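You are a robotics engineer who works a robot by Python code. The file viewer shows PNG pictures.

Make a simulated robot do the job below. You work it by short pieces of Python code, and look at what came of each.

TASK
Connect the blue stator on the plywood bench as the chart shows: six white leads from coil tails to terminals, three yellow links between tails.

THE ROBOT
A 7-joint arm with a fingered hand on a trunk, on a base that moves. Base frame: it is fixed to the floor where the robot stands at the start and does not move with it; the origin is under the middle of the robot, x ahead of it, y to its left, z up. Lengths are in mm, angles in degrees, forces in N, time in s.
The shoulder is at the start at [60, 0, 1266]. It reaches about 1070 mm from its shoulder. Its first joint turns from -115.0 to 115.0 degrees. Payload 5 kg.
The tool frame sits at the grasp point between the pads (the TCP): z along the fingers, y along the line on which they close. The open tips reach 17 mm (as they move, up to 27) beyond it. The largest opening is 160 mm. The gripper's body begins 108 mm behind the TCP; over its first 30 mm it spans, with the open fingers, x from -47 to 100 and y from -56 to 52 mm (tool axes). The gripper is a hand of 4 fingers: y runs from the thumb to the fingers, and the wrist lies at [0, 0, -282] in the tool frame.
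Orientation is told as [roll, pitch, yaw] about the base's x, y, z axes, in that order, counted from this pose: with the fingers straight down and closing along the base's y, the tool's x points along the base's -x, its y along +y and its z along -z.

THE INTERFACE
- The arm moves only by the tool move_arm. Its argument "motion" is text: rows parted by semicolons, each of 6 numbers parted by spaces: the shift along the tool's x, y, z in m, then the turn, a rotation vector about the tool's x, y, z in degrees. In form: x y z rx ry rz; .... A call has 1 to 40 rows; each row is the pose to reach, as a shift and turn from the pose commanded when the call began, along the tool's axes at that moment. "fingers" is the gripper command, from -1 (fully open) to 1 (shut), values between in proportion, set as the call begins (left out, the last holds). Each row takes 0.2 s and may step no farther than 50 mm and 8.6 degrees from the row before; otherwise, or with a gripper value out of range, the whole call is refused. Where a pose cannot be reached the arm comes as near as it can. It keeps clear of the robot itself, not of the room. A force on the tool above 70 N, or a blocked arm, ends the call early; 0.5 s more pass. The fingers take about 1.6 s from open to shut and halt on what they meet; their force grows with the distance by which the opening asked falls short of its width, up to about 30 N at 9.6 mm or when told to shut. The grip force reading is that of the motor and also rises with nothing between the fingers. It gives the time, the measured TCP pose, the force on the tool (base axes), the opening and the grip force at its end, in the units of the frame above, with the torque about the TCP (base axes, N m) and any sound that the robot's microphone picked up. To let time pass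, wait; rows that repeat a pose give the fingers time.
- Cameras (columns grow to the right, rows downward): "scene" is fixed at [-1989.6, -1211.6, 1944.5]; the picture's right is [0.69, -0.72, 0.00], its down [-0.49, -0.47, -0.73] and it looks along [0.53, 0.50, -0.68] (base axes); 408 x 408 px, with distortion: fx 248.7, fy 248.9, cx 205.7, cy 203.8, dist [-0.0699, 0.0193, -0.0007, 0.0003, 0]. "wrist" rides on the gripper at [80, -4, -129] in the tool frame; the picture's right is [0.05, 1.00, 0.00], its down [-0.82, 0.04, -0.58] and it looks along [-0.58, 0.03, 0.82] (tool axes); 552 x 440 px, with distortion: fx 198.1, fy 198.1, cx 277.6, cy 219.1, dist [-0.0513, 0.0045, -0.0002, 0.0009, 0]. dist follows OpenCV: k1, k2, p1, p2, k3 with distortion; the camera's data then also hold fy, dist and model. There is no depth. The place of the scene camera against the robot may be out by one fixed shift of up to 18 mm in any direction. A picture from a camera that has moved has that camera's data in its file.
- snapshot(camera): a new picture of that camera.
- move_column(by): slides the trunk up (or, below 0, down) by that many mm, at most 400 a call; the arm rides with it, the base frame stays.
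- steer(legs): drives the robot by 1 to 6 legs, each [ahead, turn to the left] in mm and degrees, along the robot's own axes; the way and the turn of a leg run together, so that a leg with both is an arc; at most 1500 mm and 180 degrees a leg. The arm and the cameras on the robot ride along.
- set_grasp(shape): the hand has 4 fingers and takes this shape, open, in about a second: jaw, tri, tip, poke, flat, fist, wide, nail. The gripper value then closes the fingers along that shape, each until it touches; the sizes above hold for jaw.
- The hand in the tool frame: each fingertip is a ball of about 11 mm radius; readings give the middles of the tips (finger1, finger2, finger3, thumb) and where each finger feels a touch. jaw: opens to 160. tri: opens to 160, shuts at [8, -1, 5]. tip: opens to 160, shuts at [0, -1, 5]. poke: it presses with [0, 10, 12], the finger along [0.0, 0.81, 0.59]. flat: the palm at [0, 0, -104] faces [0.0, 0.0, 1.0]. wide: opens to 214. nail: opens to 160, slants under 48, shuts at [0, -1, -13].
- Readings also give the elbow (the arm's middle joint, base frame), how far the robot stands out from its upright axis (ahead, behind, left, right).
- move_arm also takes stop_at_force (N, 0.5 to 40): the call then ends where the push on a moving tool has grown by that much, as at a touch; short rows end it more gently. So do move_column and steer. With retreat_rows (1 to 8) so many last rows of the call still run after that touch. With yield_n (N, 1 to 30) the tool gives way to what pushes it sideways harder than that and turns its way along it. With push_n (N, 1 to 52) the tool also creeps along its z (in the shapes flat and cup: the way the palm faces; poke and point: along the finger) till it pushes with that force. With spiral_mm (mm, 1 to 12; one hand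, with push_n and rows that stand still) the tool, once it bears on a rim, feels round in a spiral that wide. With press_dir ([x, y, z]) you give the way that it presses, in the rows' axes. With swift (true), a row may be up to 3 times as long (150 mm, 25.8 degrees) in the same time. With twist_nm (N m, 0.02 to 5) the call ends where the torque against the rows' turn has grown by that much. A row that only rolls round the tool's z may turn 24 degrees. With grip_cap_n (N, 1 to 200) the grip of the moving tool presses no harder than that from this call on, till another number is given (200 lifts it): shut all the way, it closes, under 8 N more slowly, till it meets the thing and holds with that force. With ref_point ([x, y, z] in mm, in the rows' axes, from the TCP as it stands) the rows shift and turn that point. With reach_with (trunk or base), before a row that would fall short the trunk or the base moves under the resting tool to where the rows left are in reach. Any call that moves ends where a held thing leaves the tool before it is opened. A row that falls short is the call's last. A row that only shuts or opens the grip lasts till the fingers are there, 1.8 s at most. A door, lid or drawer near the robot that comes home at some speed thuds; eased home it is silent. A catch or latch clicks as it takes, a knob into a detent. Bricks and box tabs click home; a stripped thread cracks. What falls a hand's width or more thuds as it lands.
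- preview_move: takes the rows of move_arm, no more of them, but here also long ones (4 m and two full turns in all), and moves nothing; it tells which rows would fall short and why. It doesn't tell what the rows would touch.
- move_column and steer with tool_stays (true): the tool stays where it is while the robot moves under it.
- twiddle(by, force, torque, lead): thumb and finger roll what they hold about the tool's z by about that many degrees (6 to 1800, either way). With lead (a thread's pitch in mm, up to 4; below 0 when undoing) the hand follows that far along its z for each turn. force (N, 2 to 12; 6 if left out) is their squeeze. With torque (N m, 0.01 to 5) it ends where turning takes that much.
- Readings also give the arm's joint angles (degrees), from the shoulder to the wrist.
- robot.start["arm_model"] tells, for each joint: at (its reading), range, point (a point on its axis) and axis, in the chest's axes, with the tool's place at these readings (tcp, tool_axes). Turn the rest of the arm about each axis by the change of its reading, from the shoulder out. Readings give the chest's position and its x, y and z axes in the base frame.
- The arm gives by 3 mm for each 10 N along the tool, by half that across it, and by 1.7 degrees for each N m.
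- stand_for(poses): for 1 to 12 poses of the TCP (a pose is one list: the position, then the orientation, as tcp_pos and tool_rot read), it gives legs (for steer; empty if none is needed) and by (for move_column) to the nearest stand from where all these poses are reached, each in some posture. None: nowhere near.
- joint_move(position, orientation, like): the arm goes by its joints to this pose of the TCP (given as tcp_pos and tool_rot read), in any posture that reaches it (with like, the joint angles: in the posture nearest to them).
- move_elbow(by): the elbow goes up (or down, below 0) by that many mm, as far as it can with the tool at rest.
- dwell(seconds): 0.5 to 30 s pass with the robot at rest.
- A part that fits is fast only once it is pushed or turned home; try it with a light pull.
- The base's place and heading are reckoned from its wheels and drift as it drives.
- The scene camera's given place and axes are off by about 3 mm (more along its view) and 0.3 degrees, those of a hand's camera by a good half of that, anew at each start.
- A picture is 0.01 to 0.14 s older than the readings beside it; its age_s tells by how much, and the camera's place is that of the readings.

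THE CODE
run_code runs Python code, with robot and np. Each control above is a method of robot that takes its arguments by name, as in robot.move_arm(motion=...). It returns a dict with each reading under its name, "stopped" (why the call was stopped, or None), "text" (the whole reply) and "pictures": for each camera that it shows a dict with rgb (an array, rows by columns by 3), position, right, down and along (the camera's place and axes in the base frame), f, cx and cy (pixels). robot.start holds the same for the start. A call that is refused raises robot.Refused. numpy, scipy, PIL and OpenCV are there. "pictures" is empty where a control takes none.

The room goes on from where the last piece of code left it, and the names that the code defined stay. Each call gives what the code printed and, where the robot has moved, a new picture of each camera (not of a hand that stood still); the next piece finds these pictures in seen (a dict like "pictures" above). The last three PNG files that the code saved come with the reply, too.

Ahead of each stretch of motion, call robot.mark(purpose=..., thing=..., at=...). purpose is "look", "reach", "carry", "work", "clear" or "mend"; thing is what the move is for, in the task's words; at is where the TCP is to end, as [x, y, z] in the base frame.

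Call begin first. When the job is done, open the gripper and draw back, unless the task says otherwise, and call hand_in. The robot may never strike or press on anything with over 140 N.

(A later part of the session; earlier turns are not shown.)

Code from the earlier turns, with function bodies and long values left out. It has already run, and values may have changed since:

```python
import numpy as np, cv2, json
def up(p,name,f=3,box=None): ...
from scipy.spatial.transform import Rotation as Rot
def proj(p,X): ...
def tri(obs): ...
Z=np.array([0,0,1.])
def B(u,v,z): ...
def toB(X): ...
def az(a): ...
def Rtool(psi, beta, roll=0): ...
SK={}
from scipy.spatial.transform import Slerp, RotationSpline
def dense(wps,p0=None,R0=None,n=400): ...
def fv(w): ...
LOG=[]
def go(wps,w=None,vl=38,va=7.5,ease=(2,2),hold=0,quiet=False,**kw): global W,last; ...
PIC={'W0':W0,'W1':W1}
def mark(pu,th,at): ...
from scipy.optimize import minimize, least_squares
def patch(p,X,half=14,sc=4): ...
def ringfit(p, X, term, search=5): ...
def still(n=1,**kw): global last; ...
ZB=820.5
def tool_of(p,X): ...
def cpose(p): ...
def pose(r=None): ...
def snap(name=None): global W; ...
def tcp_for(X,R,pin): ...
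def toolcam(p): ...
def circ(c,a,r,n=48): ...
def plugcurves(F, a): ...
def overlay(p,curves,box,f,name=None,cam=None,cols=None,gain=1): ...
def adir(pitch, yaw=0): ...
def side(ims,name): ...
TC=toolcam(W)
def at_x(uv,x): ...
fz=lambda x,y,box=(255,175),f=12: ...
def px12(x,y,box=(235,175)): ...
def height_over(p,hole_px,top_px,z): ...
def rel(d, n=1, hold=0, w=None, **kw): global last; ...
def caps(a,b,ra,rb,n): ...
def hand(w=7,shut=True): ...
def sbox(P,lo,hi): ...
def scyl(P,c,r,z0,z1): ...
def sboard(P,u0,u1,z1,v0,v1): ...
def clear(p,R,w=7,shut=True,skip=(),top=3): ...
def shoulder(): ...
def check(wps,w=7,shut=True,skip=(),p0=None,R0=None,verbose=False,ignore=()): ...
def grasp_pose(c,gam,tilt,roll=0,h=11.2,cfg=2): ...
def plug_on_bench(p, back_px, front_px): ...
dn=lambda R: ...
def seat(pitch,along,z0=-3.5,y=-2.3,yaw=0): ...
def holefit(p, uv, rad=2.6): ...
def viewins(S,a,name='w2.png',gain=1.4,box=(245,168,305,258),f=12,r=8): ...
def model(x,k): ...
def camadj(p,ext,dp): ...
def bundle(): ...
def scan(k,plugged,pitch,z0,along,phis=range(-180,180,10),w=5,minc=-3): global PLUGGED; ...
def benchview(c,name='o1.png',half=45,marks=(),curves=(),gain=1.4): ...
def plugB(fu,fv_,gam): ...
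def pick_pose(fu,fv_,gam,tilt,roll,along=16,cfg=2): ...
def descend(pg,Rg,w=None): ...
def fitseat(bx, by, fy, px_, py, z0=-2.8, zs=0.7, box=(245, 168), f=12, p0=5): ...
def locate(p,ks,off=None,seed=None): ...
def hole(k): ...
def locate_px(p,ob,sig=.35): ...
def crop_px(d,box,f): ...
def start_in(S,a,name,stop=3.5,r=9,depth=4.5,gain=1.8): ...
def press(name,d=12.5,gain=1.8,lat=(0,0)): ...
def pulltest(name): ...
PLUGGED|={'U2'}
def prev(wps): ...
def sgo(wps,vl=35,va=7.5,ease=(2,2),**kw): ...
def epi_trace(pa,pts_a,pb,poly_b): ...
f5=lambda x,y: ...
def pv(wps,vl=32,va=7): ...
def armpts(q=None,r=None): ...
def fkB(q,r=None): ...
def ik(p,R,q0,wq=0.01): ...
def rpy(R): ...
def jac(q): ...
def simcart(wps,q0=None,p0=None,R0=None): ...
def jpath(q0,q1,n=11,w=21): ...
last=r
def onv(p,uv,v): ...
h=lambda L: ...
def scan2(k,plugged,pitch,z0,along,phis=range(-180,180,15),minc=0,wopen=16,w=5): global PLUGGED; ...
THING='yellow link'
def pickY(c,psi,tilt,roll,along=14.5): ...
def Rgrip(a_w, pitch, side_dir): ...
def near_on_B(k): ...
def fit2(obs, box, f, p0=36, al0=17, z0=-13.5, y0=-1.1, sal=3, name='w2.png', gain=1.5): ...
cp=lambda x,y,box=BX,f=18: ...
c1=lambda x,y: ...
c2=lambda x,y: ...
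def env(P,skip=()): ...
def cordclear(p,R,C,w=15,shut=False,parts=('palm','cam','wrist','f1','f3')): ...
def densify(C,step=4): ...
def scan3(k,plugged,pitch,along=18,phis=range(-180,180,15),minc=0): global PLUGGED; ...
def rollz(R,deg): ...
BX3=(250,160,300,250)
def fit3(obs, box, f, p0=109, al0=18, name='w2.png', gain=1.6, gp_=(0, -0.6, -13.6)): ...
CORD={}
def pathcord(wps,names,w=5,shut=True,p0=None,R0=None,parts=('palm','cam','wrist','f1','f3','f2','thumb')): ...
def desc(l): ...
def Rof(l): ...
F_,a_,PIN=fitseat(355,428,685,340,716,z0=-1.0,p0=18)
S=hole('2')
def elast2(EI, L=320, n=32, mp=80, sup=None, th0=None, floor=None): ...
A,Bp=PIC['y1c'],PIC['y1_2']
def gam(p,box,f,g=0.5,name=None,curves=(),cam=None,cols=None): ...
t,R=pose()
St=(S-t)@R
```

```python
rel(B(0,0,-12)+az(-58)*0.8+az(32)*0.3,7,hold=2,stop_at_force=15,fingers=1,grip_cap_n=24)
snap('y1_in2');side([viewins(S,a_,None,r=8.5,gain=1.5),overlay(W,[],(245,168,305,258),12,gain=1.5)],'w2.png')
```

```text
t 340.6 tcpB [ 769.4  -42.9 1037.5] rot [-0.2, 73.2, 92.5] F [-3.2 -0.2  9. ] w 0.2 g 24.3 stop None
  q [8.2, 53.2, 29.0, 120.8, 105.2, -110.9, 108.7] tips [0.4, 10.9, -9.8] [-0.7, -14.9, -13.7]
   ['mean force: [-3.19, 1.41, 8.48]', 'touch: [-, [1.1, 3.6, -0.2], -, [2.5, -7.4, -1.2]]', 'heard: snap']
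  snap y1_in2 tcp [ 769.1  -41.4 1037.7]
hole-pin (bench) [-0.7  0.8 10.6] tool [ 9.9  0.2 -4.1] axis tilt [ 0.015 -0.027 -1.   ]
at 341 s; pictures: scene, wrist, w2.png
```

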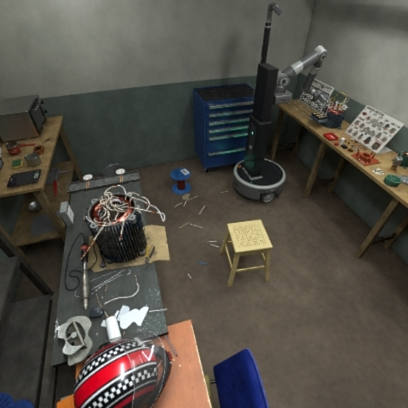

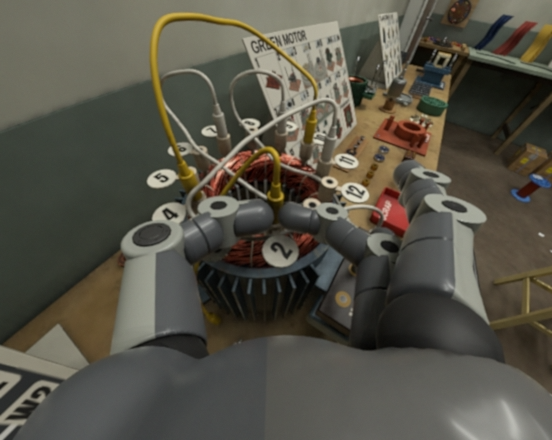

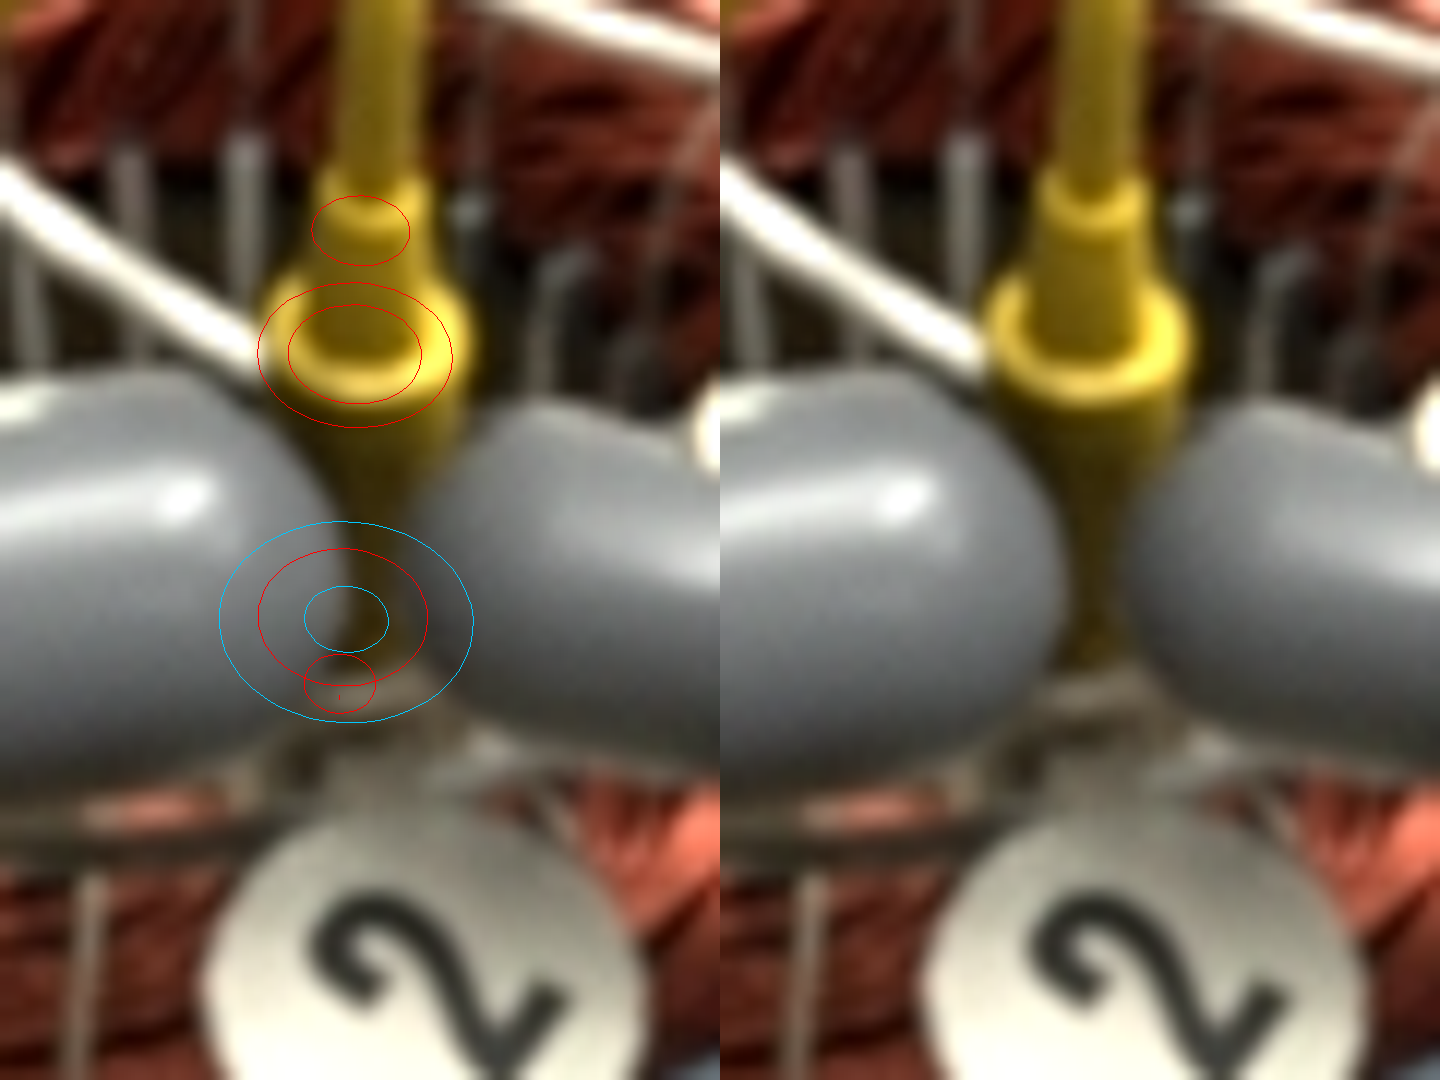

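```python
PLUGGED.add('2')
t,R=pose()
pa=t+az(122)*75+Z*18
mark('clear',THING,pa)
still(1,fingers=fv(18))
w=[(t+az(122)*25+Z*4,R),(pa,Rtool(-54,62))]
check(w,18,False)
sgo(w,vl=18,va=5)
snap('y1_back');up(W,'w1.png',2)
```

```text
t 342.8 tcpB [ 769.5  -42.9 1037.6] rot [-0.4, 73.0, 92.4] F [-0.5 -0.2 -0.8] w 18.1 g 0.1 stop None
  q [8.2, 52.9, 29.0, 121.0, 105.2, -110.6, 108.7] tips [-0.6, 18.7, -12.0] [-0.7, -22.6, -14.5]
   []
n 6 wrist dist 411 450 min at 5 [(11.0, 'f2', 'tags', 0), (13.7, 'f2', 'plug2', 0), (15.7, 'thumb', 'tails', 0), (37.5, 'f3', 'plugU2', 0), (38.1, 'thumb', 'coil', 0)]
t 344.7 tcpB [ 728.    22.4 1052.5] rot [0.4, 61.9, 96.4] F [ 0.7 -0.4  0. ] w 18.1 g 0.0 stop None
  q [10.7, 45.5, 39.9, 128.0, 109.5, -102.8, 101.4] tips [-0.6, 18.7, -12.0] [-0.7, -22.6, -14.5]
  rows 7 err [-1.4  0.2 -3.2] [ 0.08  0.2  -0.45]
   ["joints allow a turn about the tool's z of: [70.0, -300.0]"]
  snap y1_back tcp [ 728.    22.9 1052.8]
at 345 s; pictures: scene, wrist, w1.png
```

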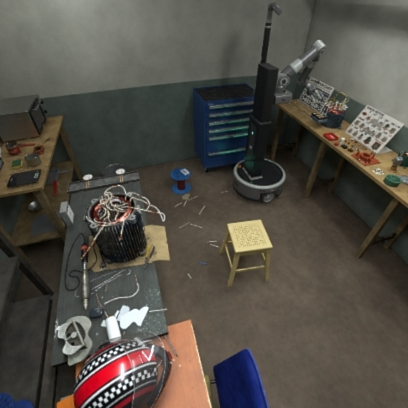

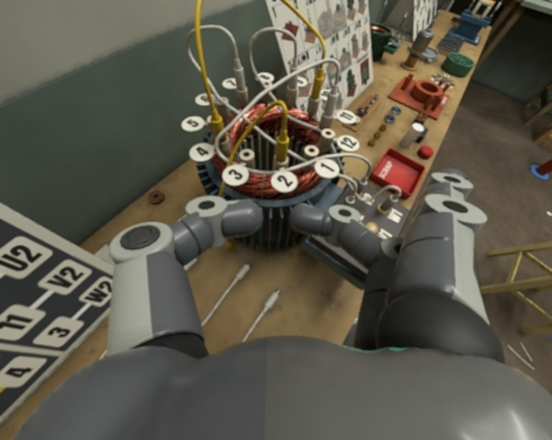

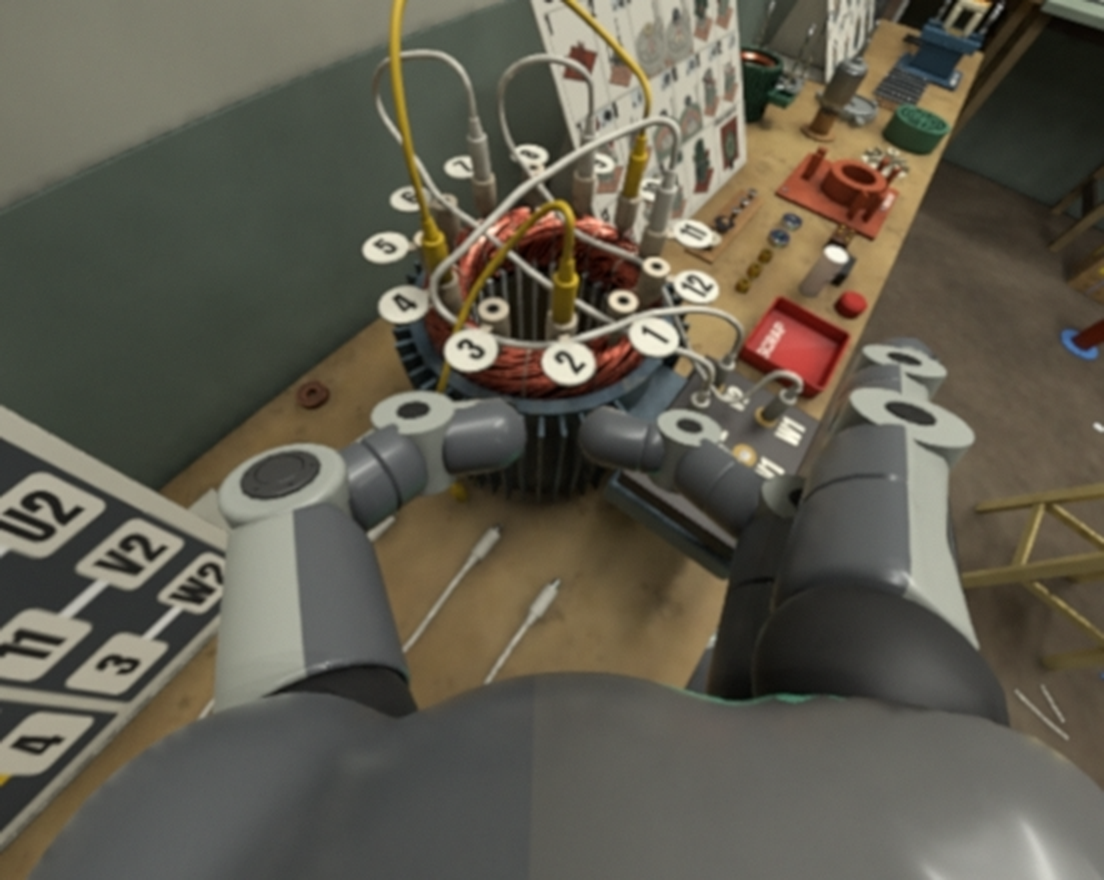

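```python
side([gam(PIC['y1_in2'],(195,295,230,335),16,.7),gam(W,(212,222,247,262),16,.7)],'w1.png')
X,e=tri([(PIC['y1_in2'],(213,319)),(W,(229.5,246))]);print(toB(X),e)
for psi in (80,90,100,110):
  for tilt in (25,32):
    for roll in (0,6):
        R=Rtool(psi,-tilt,roll);p=B(812,36,852)-R@np.array([0,-0.6,-13.6]);print(psi,tilt,roll,clear(p,R,17,False,top=2),clear(p,R,7,True,top=2))
```

```text
[812.5227546   37.89262201 848.0570451 ] [array([1.1, 0.3]), array([-0.8, -0.3])]
80 25 0 [(-0.9, 'f3', 'stator'), (6.4, 'f1', 'bench')] [(-7.9, 'f3', 'stator'), (-7.2, 'f1', 'bench')]
80 25 6 [(-2.3, 'f3', 'stator'), (18.1, 'thumb', 'bench')] [(-8.1, 'f3', 'stator'), (3.1, 'f1', 'bench')]
80 32 0 [(1.3, 'f3', 'stator'), (3.2, 'f1', 'bench')] [(-9.5, 'f1', 'bench'), (-7.9, 'f3', 'stator')]
80 32 6 [(-0.2, 'f3', 'stator'), (16.2, 'f1', 'bench')] [(-8.3, 'f3', 'stator'), (0.9, 'f1', 'bench')]
90 25 0 [(6.4, 'f1', 'bench'), (6.7, 'f2', 'stator')] [(-7.2, 'f1', 'bench'), (6.4, 'f2', 'stator')]
90 25 6 [(6.7, 'f2', 'stator'), (18.1, 'thumb', 'bench')] [(3.1, 'f1', 'bench'), (6.4, 'f2', 'stator')]
90 32 0 [(3.2, 'f1', 'bench'), (6.5, 'f2', 'stator')] [(-9.5, 'f1', 'bench'), (6.3, 'f2', 'stator')]
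90 32 6 [(6.5, 'f2', 'stator'), (16.2, 'f1', 'bench')] [(0.9, 'f1', 'bench'), (6.3, 'f2', 'stator')]
100 25 0 [(6.4, 'f1', 'bench'), (6.4, 'thumb', 'stator')] [(-7.2, 'f1', 'bench'), (6.2, 'thumb', 'stator')]
100 25 6 [(6.4, 'thumb', 'stator'), (18.1, 'thumb', 'bench')] [(3.1, 'f1', 'bench'), (6.2, 'thumb', 'stator')]
100 32 0 [(3.2, 'f1', 'bench'), (6.4, 'thumb', 'stator')] [(-9.5, 'f1', 'bench'), (6.2, 'thumb', 'stator')]
100 32 6 [(6.4, 'thumb', 'stator'), (16.2, 'f1', 'bench')] [(0.9, 'f1', 'bench'), (6.2, 'thumb', 'stator')]
110 25 0 [(2.3, 'thumb', 'stator'), (6.4, 'f1', 'bench')] [(-7.2, 'f1', 'bench'), (2.6, 'thumb', 'stator')]
110 25 6 [(2.3, 'thumb', 'stator'), (18.1, 'thumb', 'bench')] [(2.6, 'thumb', 'stator'), (3.1, 'f1', 'bench')]
110 32 0 [(2.6, 'thumb', 'stator'), (3.2, 'f1', 'bench')] [(-9.5, 'f1', 'bench'), (3.0, 'thumb', 'stator')]
110 32 6 [(2.6, 'thumb', 'stator'), (16.2, 'f1', 'bench')] [(0.9, 'f1', 'bench'), (3.0, 'thumb', 'stator')]
at 345 s; pictures: w1.png
```

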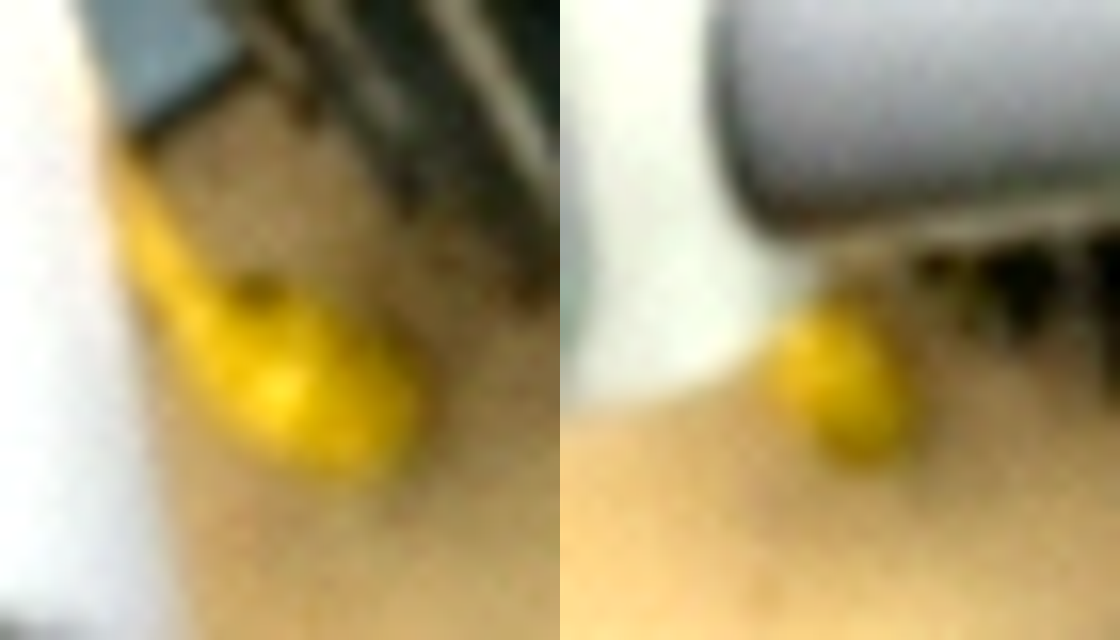

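```python
RG=Rtool(96,-28,8);GP=np.array([0,-0.6,-13.6])
pgr=B(812.5,38,849)-RG@GP
ppre=pgr+az(96)*32+Z*28
t,R=pose()
def slerp(Ra,Rb,f): return Slerp([0,1],Rot.from_matrix([Ra,Rb]))([f]).as_matrix()[0]
print(np.degrees(Rot.from_matrix(RG@R.T).magnitude()))
CORD['Yh']=densify(np.array([(770,-40,1063),(780,-42,1082),(800,-35,1070),(812,-10,1035),(814,15,990),(815,30,930),(812,38,866)],float))
w=[(B(735,85,1040),slerp(R,RG,.25)),(B(770,125,985),slerp(R,RG,.6)),(B(803,105,915),slerp(R,RG,.92)),(ppre,RG)]
check(w,18,False);print(pv(w),pathcord(w,['Yh'],18,False))
Q,em=simcart(w);print(em,np.abs(np.diff(Q,axis=0)).max(),Q[::10].round(),Q[-1].round())
```

```text
153.53401196530757
n 52 wrist dist 408 583 min at 7 [(28.3, 'f3', 'tags', 36), (32.0, 'f1', 'chart', 47), (41.6, 'thumb', 'stator', 51), (42.3, 'thumb', 'bench', 51), (48.1, 'f3', 'plug4', 33)]
(25, 'every row is in reach') {'Yh': (24.3, 'f2', 51)}
0.0008981502341795972 3.2351733951406825 [[  11.   46.   41.  128.  109. -103.   99.]
 [  14.   47.   47.  129.  106. -101.   74.]
 [  19.   50.   54.  128.  102.  -97.   45.]
 [  22.   56.   58.  123.  101.  -94.   14.]
 [  25.   63.   61.  116.  102.  -92.  -18.]
 [  26.   70.   61.  107.  107.  -93.  -49.]
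 [  26.   78.   60.   97.  107.  -96.  -78.]] [ 27.  81.  59.  95. 106. -96. -83.]
at 345 s; pictures: scene, wrist
```

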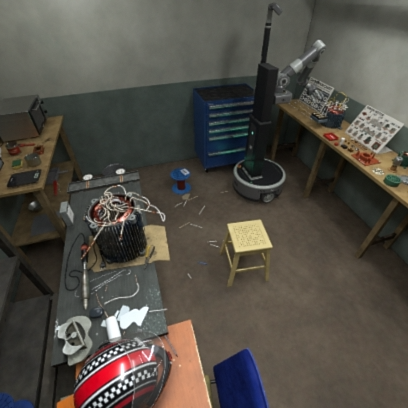

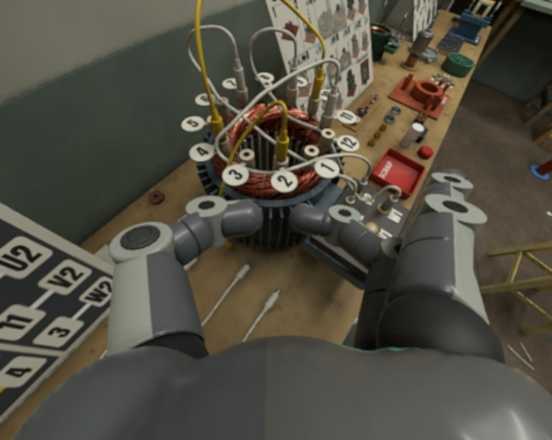

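```python
def armclear(Q):
    best={}
    for q in Q[::3]:
        P=armpts(q)
        try:
            E=env(toB(np.asarray(P)[:,:3]))
        except Exception as e:
            print(e);return
        for k,d in E.items(): best[k]=min(best.get(k,999),float(d.min()))
    return sorted((round(v),k) for k,v in best.items())[:3]
print(np.shape(armpts(Q[-1])), np.round(armpts(Q[-1])))
```

```text
(8, 3) [[ 221.   44. 1167.]
 [ 221.   44. 1267.]
 [ 323.   -7. 1286.]
 [ 581.  -96. 1311.]
 [ 664.  -14. 1250.]
 [ 764.  192. 1111.]
 [ 776.  160. 1050.]
 [ 812.   64.  865.]]
at 345 s; pictures: none, as the robot has not moved
```

```python
mark('reach',THING,pgr)
sgo(w,vl=32,va=7,w=17)
snap('y1_pre');up(W,'w1.png',2);gam(W,(245,170,305,270),10,.7,'w2.png')
```

```text
t 350.1 tcpB [815.2  60.8 863.5] rot [9.0, -27.8, -117.6] F [1.  0.1 0.7] w 17.8 g 0.1 stop None
  q [27.3, 80.4, 59.1, 95.0, 106.3, -96.3, -83.8] tips [-0.6, 18.7, -12.0] [-0.1, -20.9, -13.6]
  rows 25 err [ 3.1 -2.9 -1.7] [-0.07  0.08  0.11]
   ["joints allow a turn about the tool's z of: [300.0, -90.0]"]
  snap y1_pre tcp [813.1  62.6 862.8]
at 350 s; pictures: scene, wrist, w1.png, w2.png
```

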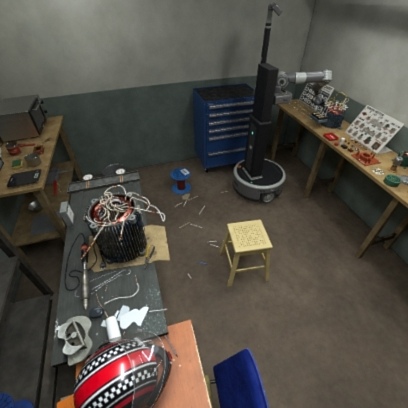

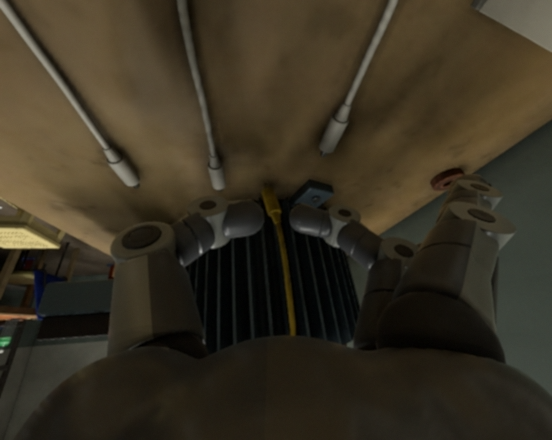

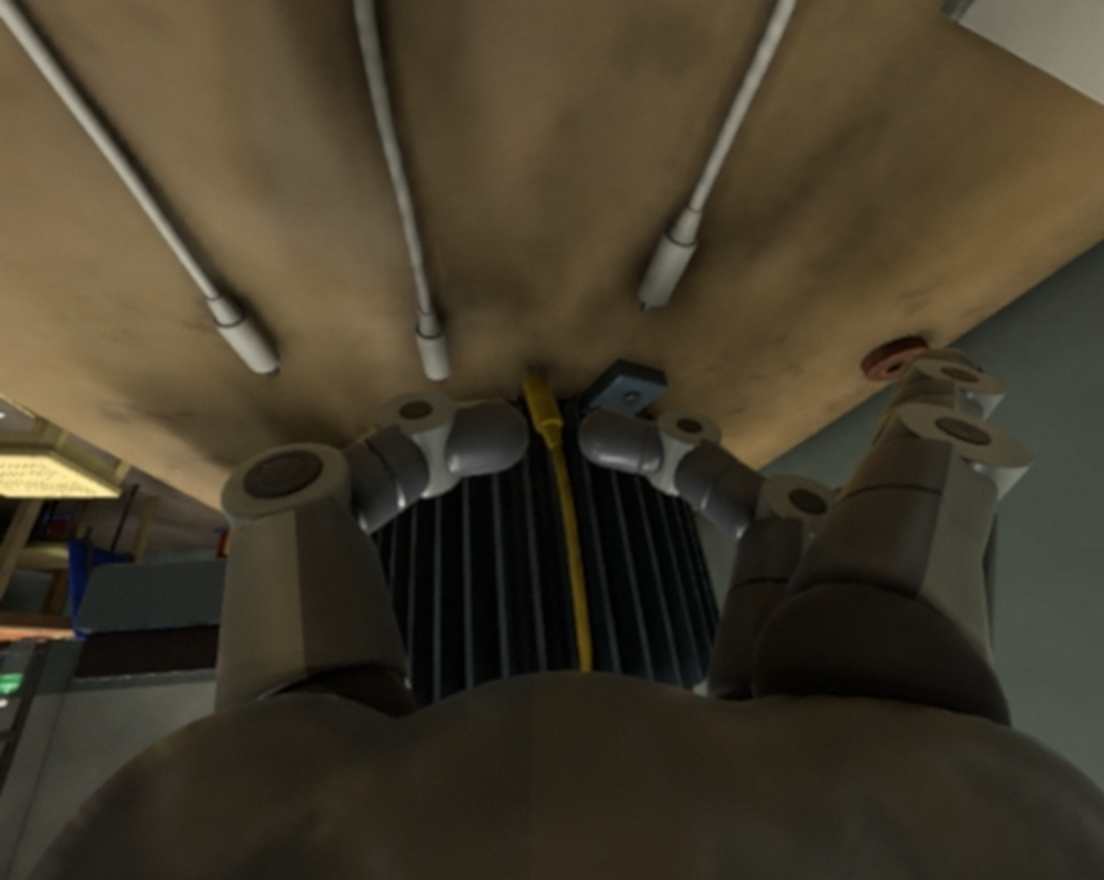

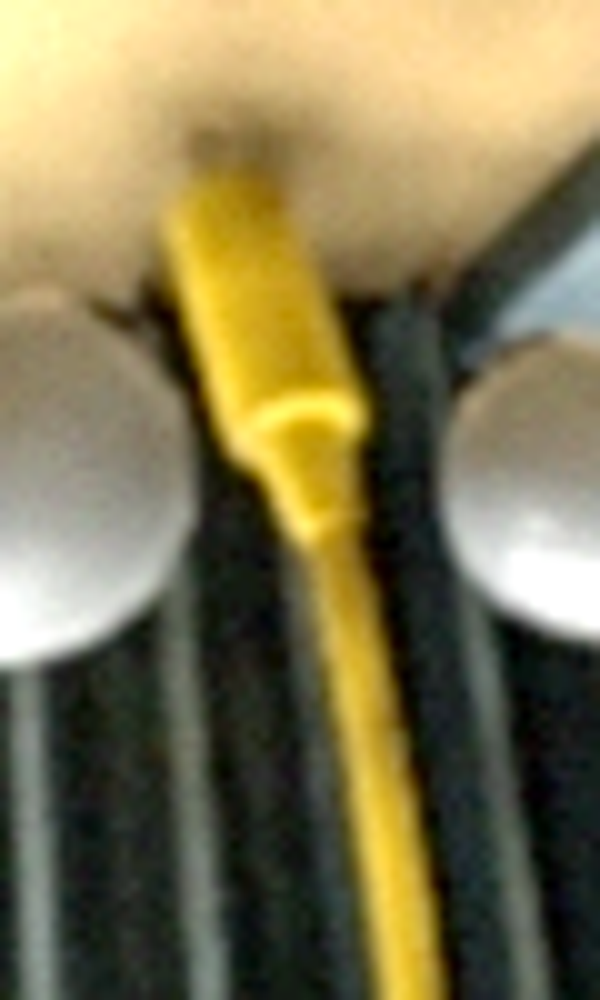

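```python
bx=(245,170)
obs_back=cp(300,432,bx,10);obs_front=cp(222,213,bx,10);obs_tip=cp(210,155,bx,10)
def fitstand(p,ob_back,ob_front,ob_tip,extra=(),x0=(812,38,0,0),ztip=ZB+2.5,sz=1.0):
    def mk(x):
        a=B(x[2],x[3],-1.);a/=np.linalg.norm(a);T=B(x[0],x[1],x[4]);return T,a
    def res(x):
        T,a=mk(x);r=[(proj(p,T-33.5*a)-ob_back)/.4,(proj(p,T-7.5*a)-ob_front)/.5]
        if ob_tip is not None: r.append((proj(p,T)-ob_tip)/.8)
        for q,uv,s in extra: r.append((proj(q,T-s*a)-uv)/.8)
        return np.r_[np.concatenate(r),(x[4]-ztip)/sz,x[2]/.5,x[3]/.5]
    o=least_squares(res,list(x0)+[ztip]);T,a=mk(o.x);print('tip',toB(T).round(1),'axis',toB(a).round(2),'back',toB(T-33.5*a).round(1),'res',o.fun.round(1));return T,a
T,a=fitstand(W,obs_back,obs_front,obs_tip,extra=[(PIC['y1_in2'],cp(290,370,(195,295),16),28),(PIC['y1_back'],cp(835-560,365,(212,222),16),25)])
gam(W,(245,170,305,270),10,.7,'w2.png',curves=plugcurves(T-7.5*a,a))
G=T-26*a;print(toB(G))
pgr=G-RG@GP;print(toB(pgr),clear(pgr,RG,17,False),clear(pgr,RG,7,True))
```

```text
tip [809.4  35.2 820.7] axis [-0.17 -0.1  -0.98] back [815.2  38.4 853.6] res [ 0.5  0.8  0.6  0.4 -0.7  0.2  0.7  1.1 -0.1  1.8 -2.3 -0.3 -0.2]
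[813.88412996  37.67740725 846.21566076]
[816.80447837  31.56436564 834.40793924] [(9.1, 'thumb', 'stator'), (11.6, 'thumb', 'bench'), (46.4, 'f3', 'coil')] [(-0.2, 'f1', 'bench'), (8.7, 'thumb', 'stator'), (46.4, 'f3', 'coil')]
at 350 s; pictures: w2.png
```

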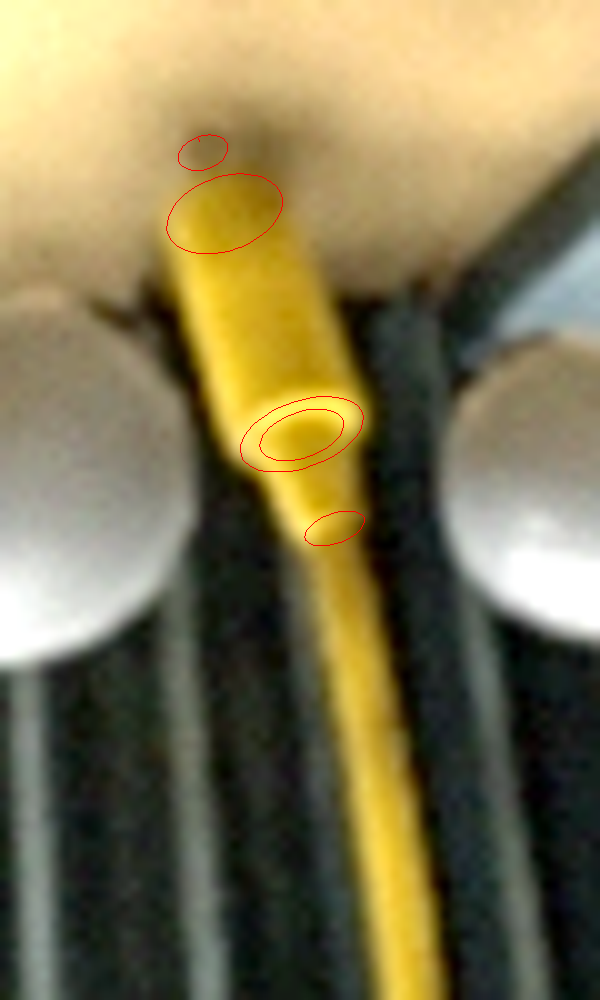

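```python
T,a=fitstand(W,obs_back,obs_front,obs_tip,extra=[(PIC['y1_in2'],cp(290,370,(195,295),16),28),(PIC['y1_back'],cp(835-560,365,(212,222),16),25)],sz=.15)
def ytrace(p,box,yellow=True):
    im=p['rgb'].astype(float);r,g,b=im[...,0],im[...,1],im[...,2]
    m=((r+g)/2-b>55)&(g>0.72*r)&(b<0.45*g)
    M=np.zeros_like(m);M[box[1]:box[3],box[0]:box[2]]=1
    return m&M
A,Bp,C=PIC['y1c'],PIC['y1_2'],PIC['y1_in2']
pa=[cp(x,y,(255,90),6) for x,y in [(345,500),(365,380),(400,250),(440,150),(490,80),(560,62),(650,68),(730,65),(800,120),(880,215),(940,305),(940,380)]]
polyB=h([(383,405),(352,330),(340,260),(338,205),(352,172),(400,155),(450,151),(485,148),(530,172),(580,205),(610,240),(613,280)])
CORD['Y104']=densify(toB(epi_trace(A,pa,Bp,polyB)))
pa=[cp(x,y,(255,90),6) for x,y in [(690,860),(560,700),(450,550),(385,470),(345,380),(310,280),(297,200),(330,145),(400,135),(480,165),(515,225),(505,290)]]
polyB=h([(600,490),(545,455),(480,410),(440,380),(400,348),(372,305),(345,265),(338,240),(350,222),(385,216),(420,230),(436,260),(440,280)])
CORD['U2']=densify(toB(epi_trace(A,pa,Bp,polyB)))
for pit in (95,105,115,125): scan3('6',PLUGGED,pit)
```

```text
tip [808.8  37.4 822.8] axis [-0.18 -0.1  -0.98] back [814.7  40.9 855.6] res [ 0.8  2.5  0.3  1.2 -1.   0.6 -1.   2.9 -1.3  2.8 -1.3 -0.4 -0.2]
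[ 845.  -21. 1060.] 1.0 | [ 851.  -25. 1086.] 0.0 | [ 861.  -35. 1107.] 0.3 | [ 867.  -45. 1123.] 0.5 | [ 878.  -66. 1128.] 0.5 | [ 882.  -89. 1127.] 0.2 | [ 876. -110. 1125.] 0.0 | [ 912. -189. 1101.] 0.0 | [ 1439. -1092.   717.] 1.1 | [ 777.  -40. 1155.] 0.5 | [ 781.  -82. 1129.] 0.0 | [ 788. -117. 1101.] 0.8 | 
[ 752.  -61. 1014.] 0.8 | [ 801.  -63. 1019.] 1.1 | [ 847.  -62. 1029.] 1.0 | [ 886.  -73. 1021.] 0.2 | [ 917.  -79. 1029.] 0.4 | [ 961.  -96. 1032.] 0.4 | [ 986. -106. 1044.] 0.0 | [ 990. -119. 1057.] 0.5 | [ 996. -153. 1051.] 0.2 | [ 890.  -81. 1103.] 0.1 | [ 815.  -14. 1140.] 0.1 | [ 905. -120. 1054.] 0.5 | 
6 pitch 95 30:2 45:1 60:5 75:7 90:7 105:7 120:7 135:7 150:1
6 pitch 105 30:3 45:2 60:2 75:8 90:8 105:8 120:8 135:8 150:2
6 pitch 115 30:3 45:3 75:7 90:8 105:8 120:8 135:8 150:2
6 pitch 125 75:1 90:8 105:8 120:8 135:8 150:3
at 350 s; pictures: none, as the robot has not moved
```

```python
CORD['Y104']=densify(np.array([(839,-22,1063),(851,-25,1086),(861,-35,1107),(867,-45,1123),(878,-66,1128),(882,-89,1127),(876,-110,1125),(850,-138,1118),(815,-157,1095),(801,-160,1063)],float))
CORD['U2']=densify(np.array([(752,-61,1014),(801,-63,1019),(847,-64,1026),(889,-70,1029),(917,-79,1029),(961,-96,1032),(986,-106,1044),(985,-119,1065),(950,-118,1085),(905,-112,1085),(889,-110,1063)],float))
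G=T-26*a;pgr=G-RG@GP;print(toB(pgr))
mark('reach',THING,pgr)
go([(pgr+az(96)*12+Z*4,RG),(pgr,RG)],vl=6,ease=(0,0),stop_at_force=4)
snap('y1_g');gam(W,(245,160,305,260),10,.7,'w2.png',curves=plugcurves(T-7.5*a,a))
```

```text
[816.32213095  34.01444389 836.45791217]
t 352.1 tcpB [817.6  34.6 837.7] rot [9.4, -28.0, -117.9] F [-0.3  0.2  0.1] w 17.8 g 0.0 stop None
  q [29.5, 83.3, 57.6, 94.1, 101.2, -93.9, -85.3] tips [-0.6, 18.7, -12.0] [-0.1, -20.9, -13.6]
  rows 7 err [1.2 0.6 1.2] [-0.41 -0.14 -0.  ]
   ["joints allow a turn about the tool's z of: [300.0, -90.0]"]
  snap y1_g tcp [818.   34.9 837.6]
at 352 s; pictures: scene, wrist, w2.png
```

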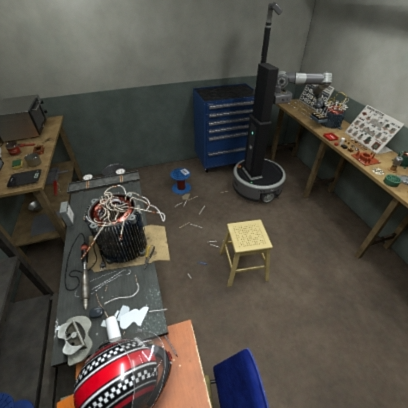

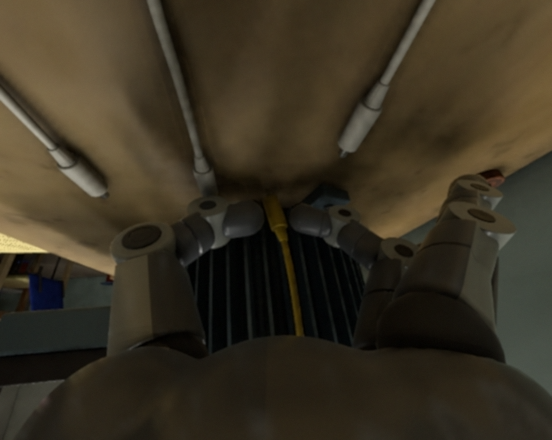

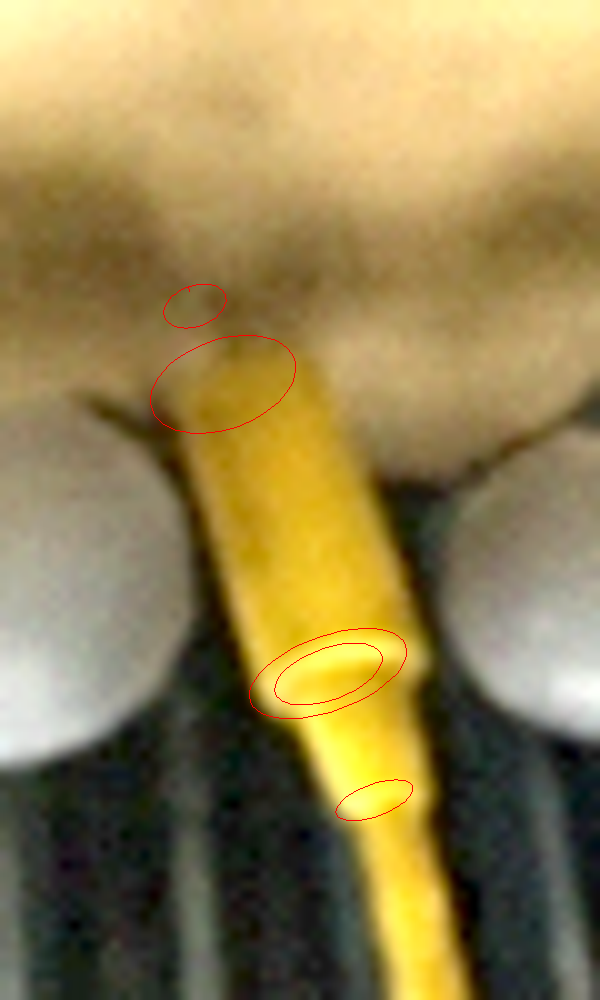

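```python
bx=(245,160)
T2,a2=fitstand(W,cp(345,675,bx,10),cp(250,385,bx,10),cp(228,305,bx,10),sz=.15)
t,R=pose();print('G in tool',((T2-26*a2-t)@R).round(1),'axis in tool',(a2@R).round(2))
for k,(o1,o2) in {'back':(obs_back,cp(345,675,bx,10)),'front':(obs_front,cp(250,385,bx,10))}.items():
    X,e=tri([(PIC['y1_pre'],o1),(W,o2)]);print(k,toB(X).round(1),e,((X-t)@R).round(1))
```

```text
tip [811.1  38.  823. ] axis [-0.14 -0.1  -0.98] back [815.7  41.5 856. ] res [-0.   0.1  0.1 -0.3 -0.2  0.4 -0.  -0.3 -0.2]
G in tool [  0.1  -1.1 -12.8] axis in tool [ 0.37 -0.29  0.88]
back [812.2  55.3 862.3] [array([ 0.6, -0.2]), array([-0.8,  0.3])] [  6.6  -0.  -31.9]
front [806.8  63.3 846.6] [array([ 1. , -0.5]), array([-1.3,  0.6])] [ 21.1  -6.8 -22.8]
at 352 s; pictures: none, as the robot has not moved
```

```python
mark('work',THING,pose()[0])
still(1,fingers=1,grip_cap_n=20)
snap('y1_g2')
side([gam(W,BX3,12,.7)],'w2.png')
```

```text
t 353.4 tcpB [817.4  34.8 837.6] rot [9.4, -28.0, -117.9] F [-0.3 -0.2 -0.1] w 6.2 g 19.1 stop None
  q [29.5, 83.3, 57.6, 94.1, 101.2, -93.9, -85.2] tips [0.8, 11.9, -13.4] [-0.3, -15.3, -13.1]
   ['touch: [-, [-2.4, 4.0, -8.2], -, [-1.9, -6.8, -7.8]]']
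  snap y1_g2 tcp [817.8  35.2 837.5]
at 353 s; pictures: scene, wrist, w2.png
```

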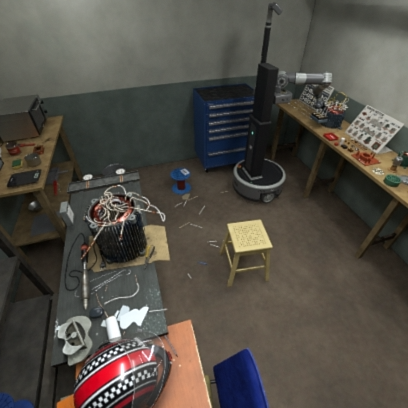

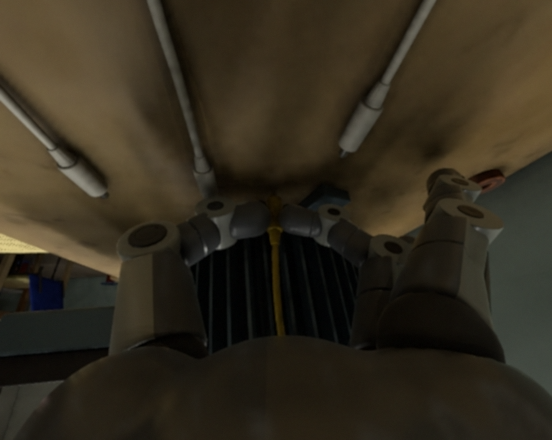

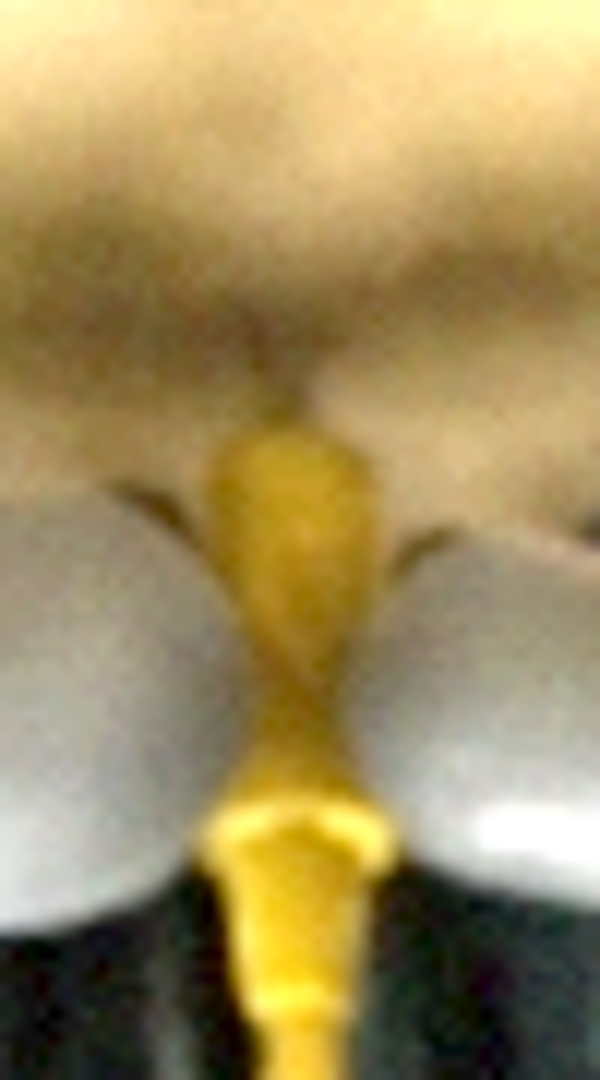

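```python
print([(round(l['time']),l['width'],l['touch']) for l in LOG if 278<l['time']<295])
F_,a_,PIN=fit3({'back':(300,800),'front':(290,425),'boot':(300,1005),'pin':(278,335)},BX3,12,p0=112,gain=3.5)
pit=np.degrees(np.arctan2(a_[2],-a_[0]));print(pit,F_,a_)
def Rins(psi,a):
    # tool frame with the held plug vertical, tool x toward psi
    R=Rtool(psi,90-np.degrees(np.arctan2(a[2],-a[0])));v=R@a;ax=np.cross(v,-Z)
    return Rot.from_rotvec(ax/max(1e-9,np.linalg.norm(ax))*np.arcsin(np.linalg.norm(ax))).as_matrix()@R
for psi in (75,90,105,120):
    R6=Rins(psi,a_);p6=SK['6']-R6@F_
    print(psi,clear(p6,R6,7,True),[cordclear(p6,R6,CORD[k],7,True,('palm','cam','wrist','f1','f3','f2','thumb')) for k in ('Y104','U2')])
```

```text
[(279, 6.8, [[35.5, 108.5, 5.1], [0.1, 6.4, -12.0], None, [0.0, -6.5, -15.0]]), (286, 6.5, [None, [0.2, 4.9, -13.6], None, [-0.1, -5.6, -13.7]]), (290, 6.5, [None, [-0.9, 6.5, -12.5], None, [-0.5, -6.2, -14.1]]), (291, 6.6, [None, [0.8, 6.1, -12.0], None, [0.4, -6.0, -14.6]]), (293, 6.9, [None, [1.1, 6.3, -9.9], None, [1.4, -6.9, -11.8]]), (294, 6.3, [None, [0.1, 5.6, -10.6], None, [0.1, -5.9, -14.6]])]
seat [114.6  17.2  -0.4  -2.5  -3.6] res [-0.1  0.1 -0.9 -1.2  0.6  0.6  0.9  0.9  0.3 -0.2 -0.4 -1.3 -0.6]
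114.62141590629615 [ 6.770477   -3.60212874  2.19908532] [ 0.41580622 -0.06249561  0.90730341]
75 [(5.0, 'thumb', 'plug4'), (6.2, 'thumb', 'tails'), (11.9, 'f2', 'tags')] [(-3.1, 'thumb'), (-11.9, 'f3')]
90 [(6.2, 'thumb', 'tails'), (11.9, 'f2', 'tags'), (19.9, 'thumb', 'plug4')] [(6.0, 'thumb'), (-9.8, 'f3')]
105 [(6.2, 'thumb', 'tails'), (11.9, 'f2', 'tags'), (19.3, 'thumb', 'plug7')] [(3.6, 'palm'), (2.7, 'f2')]
120 [(6.2, 'thumb', 'tails'), (11.9, 'f2', 'tags'), (15.6, 'thumb', 'plug7')] [(5.4, 'palm'), (3.9, 'f2')]
at 353 s; pictures: w2.png
```

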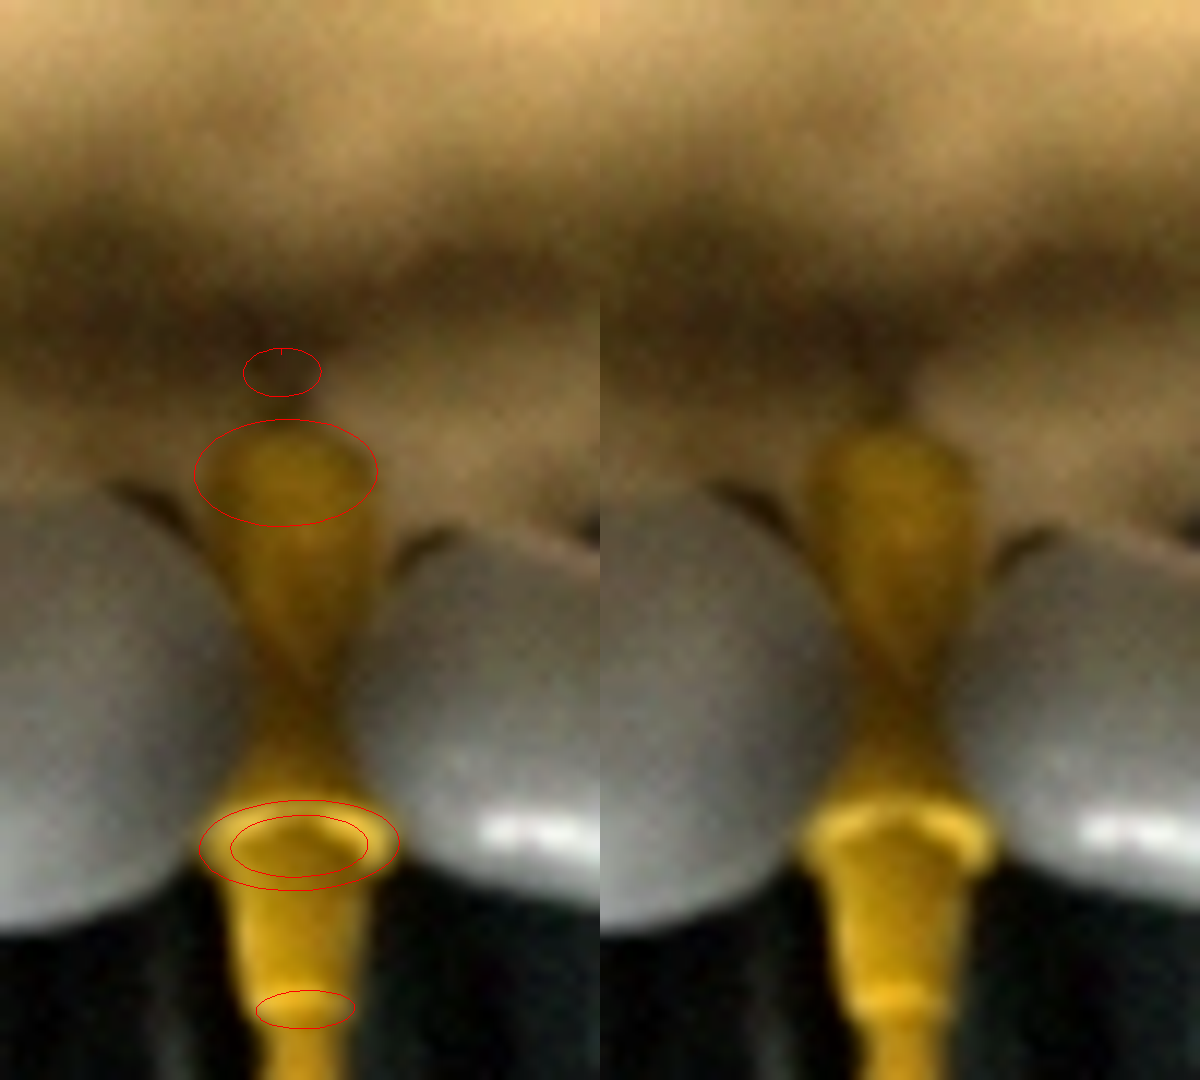

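```python
F_,a_,PIN=fit3({'back':(300,800),'front':(290,425),'boot':(300,1005),'pin':(278,335)},BX3,12,p0=112,gain=3.5,gp_=(-2.7,-0.8,-12.3),name=None)
R6=Rins(108,a_);t,R=pose()
ph=tcp_for(SK['6']+B(14,30,30),R6,PIN);print(toB(ph))
w=[(t+B(2,28,45),R),(B(822,78,980),Rins(98,a_)),(B(835,70,1110),Rins(100,a_)),(B(872,55,1150),Rins(104,a_)),(B(915,15,1120),R6),(ph,R6)]
check(w);print(pv(w,30,7),pathcord(w,['Y104','U2'],7))
Q,em=simcart(w);print(em,np.abs(np.diff(Q,axis=0)).max(),Q[::10].round(),Q[-1].round());print(armpts(Q[-1]).round())
```

```text
seat [ 1.164e+02  1.880e+01 -1.000e-01 -2.400e+00 -3.700e+00] res [-0.2  0.3 -0.9 -0.8  0.6  0.   0.9  0.7  0.4  0.2 -0.1 -1.1 -0.6]
[ 907.06921505  -44.71645008 1073.97853169]
n 33 wrist dist 584 654 min at 4 [(14.9, 'f1', 'bench', 0), (21.2, 'thumb', 'stator', 0), (23.9, 'f3', 'wall', 27), (28.5, 'thumb', 'plug4', 32), (45.4, 'f1', 'chart', 6)]
(19, 'every row is in reach') {'Y104': (-13.3, 'thumb', 31), 'U2': (48.5, 'thumb', 32)}
0.0009039879760166514 2.195466745985044 [[  29.   83.   58.   94.  103.  -95.  -85.]
 [  28.   73.   65.   95.  119. -102.  -89.]
 [  30.   63.   72.   93.  131. -109.  -95.]
 [  31.   64.   76.   81.  131. -113. -111.]
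 [  39.   72.   77.   84.  118. -106. -120.]] [  39.   72.   77.   84.  118. -106. -120.]
[[ 222.   44. 1169.]
 [ 222.   44. 1269.]
 [ 308.  -25. 1305.]
 [ 534. -157. 1383.]
 [ 654. -103. 1374.]
 [ 853.   69. 1326.]
 [ 866.   41. 1263.]
 [ 907.  -45. 1074.]]
at 353 s; pictures: scene, wrist
```

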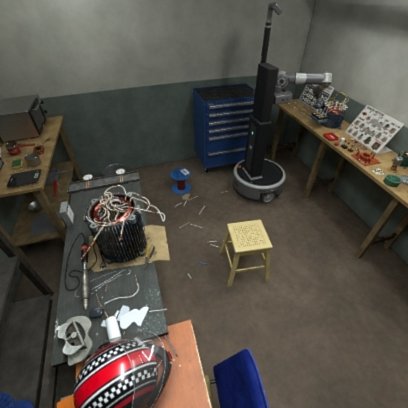

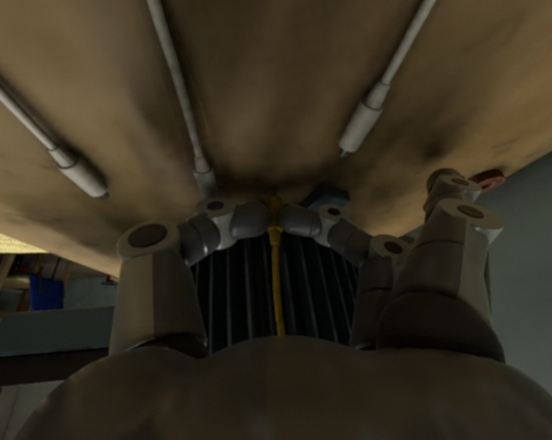

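```python
ph=B(916,5,1078)
w=[(t+B(2,28,45),R),(B(822,78,980),Rins(98,a_)),(B(835,70,1110),Rins(100,a_)),(B(872,58,1150),Rins(104,a_)),(B(912,35,1125),R6),(ph,R6)]
mark('carry',THING,tcp_for(SK['6'],R6,PIN))
sgo(w,vl=26,va=6)
snap('y6_a');up(W,'w1.png',2);gam(W,(215,150,335,330),6,.8,'w2.png')
S_=robot.snapshot(camera='scene')['pictures']['scene'];up(S_,'s1.png',8,(280,40,390,150))
```

```text
t 357.8 tcpB [ 914.3    3.6 1079.8] rot [3.9, -26.3, -103.2] F [0.5 0.3 1. ] w 3.9 g 20.3 stop None
  q [33.3, 70.5, 75.3, 80.2, 121.2, -107.6, -117.1] tips [-0.4, 11.6, -11.9] [-0.3, -15.3, -13.1]
  rows 20 err [-1.7 -1.4  1.8] [0.06 0.17 0.03]
   ['touch: [-, [-2.3, 5.2, -7.0], -, [-0.7, -6.4, -6.8]]', "joints allow a turn about the tool's z of: [320.0, -60.0]"]
  snap y6_a tcp [ 914.1    4.8 1079.3]
at 358 s; pictures: scene, wrist, w1.png, w2.png, s1.png
```

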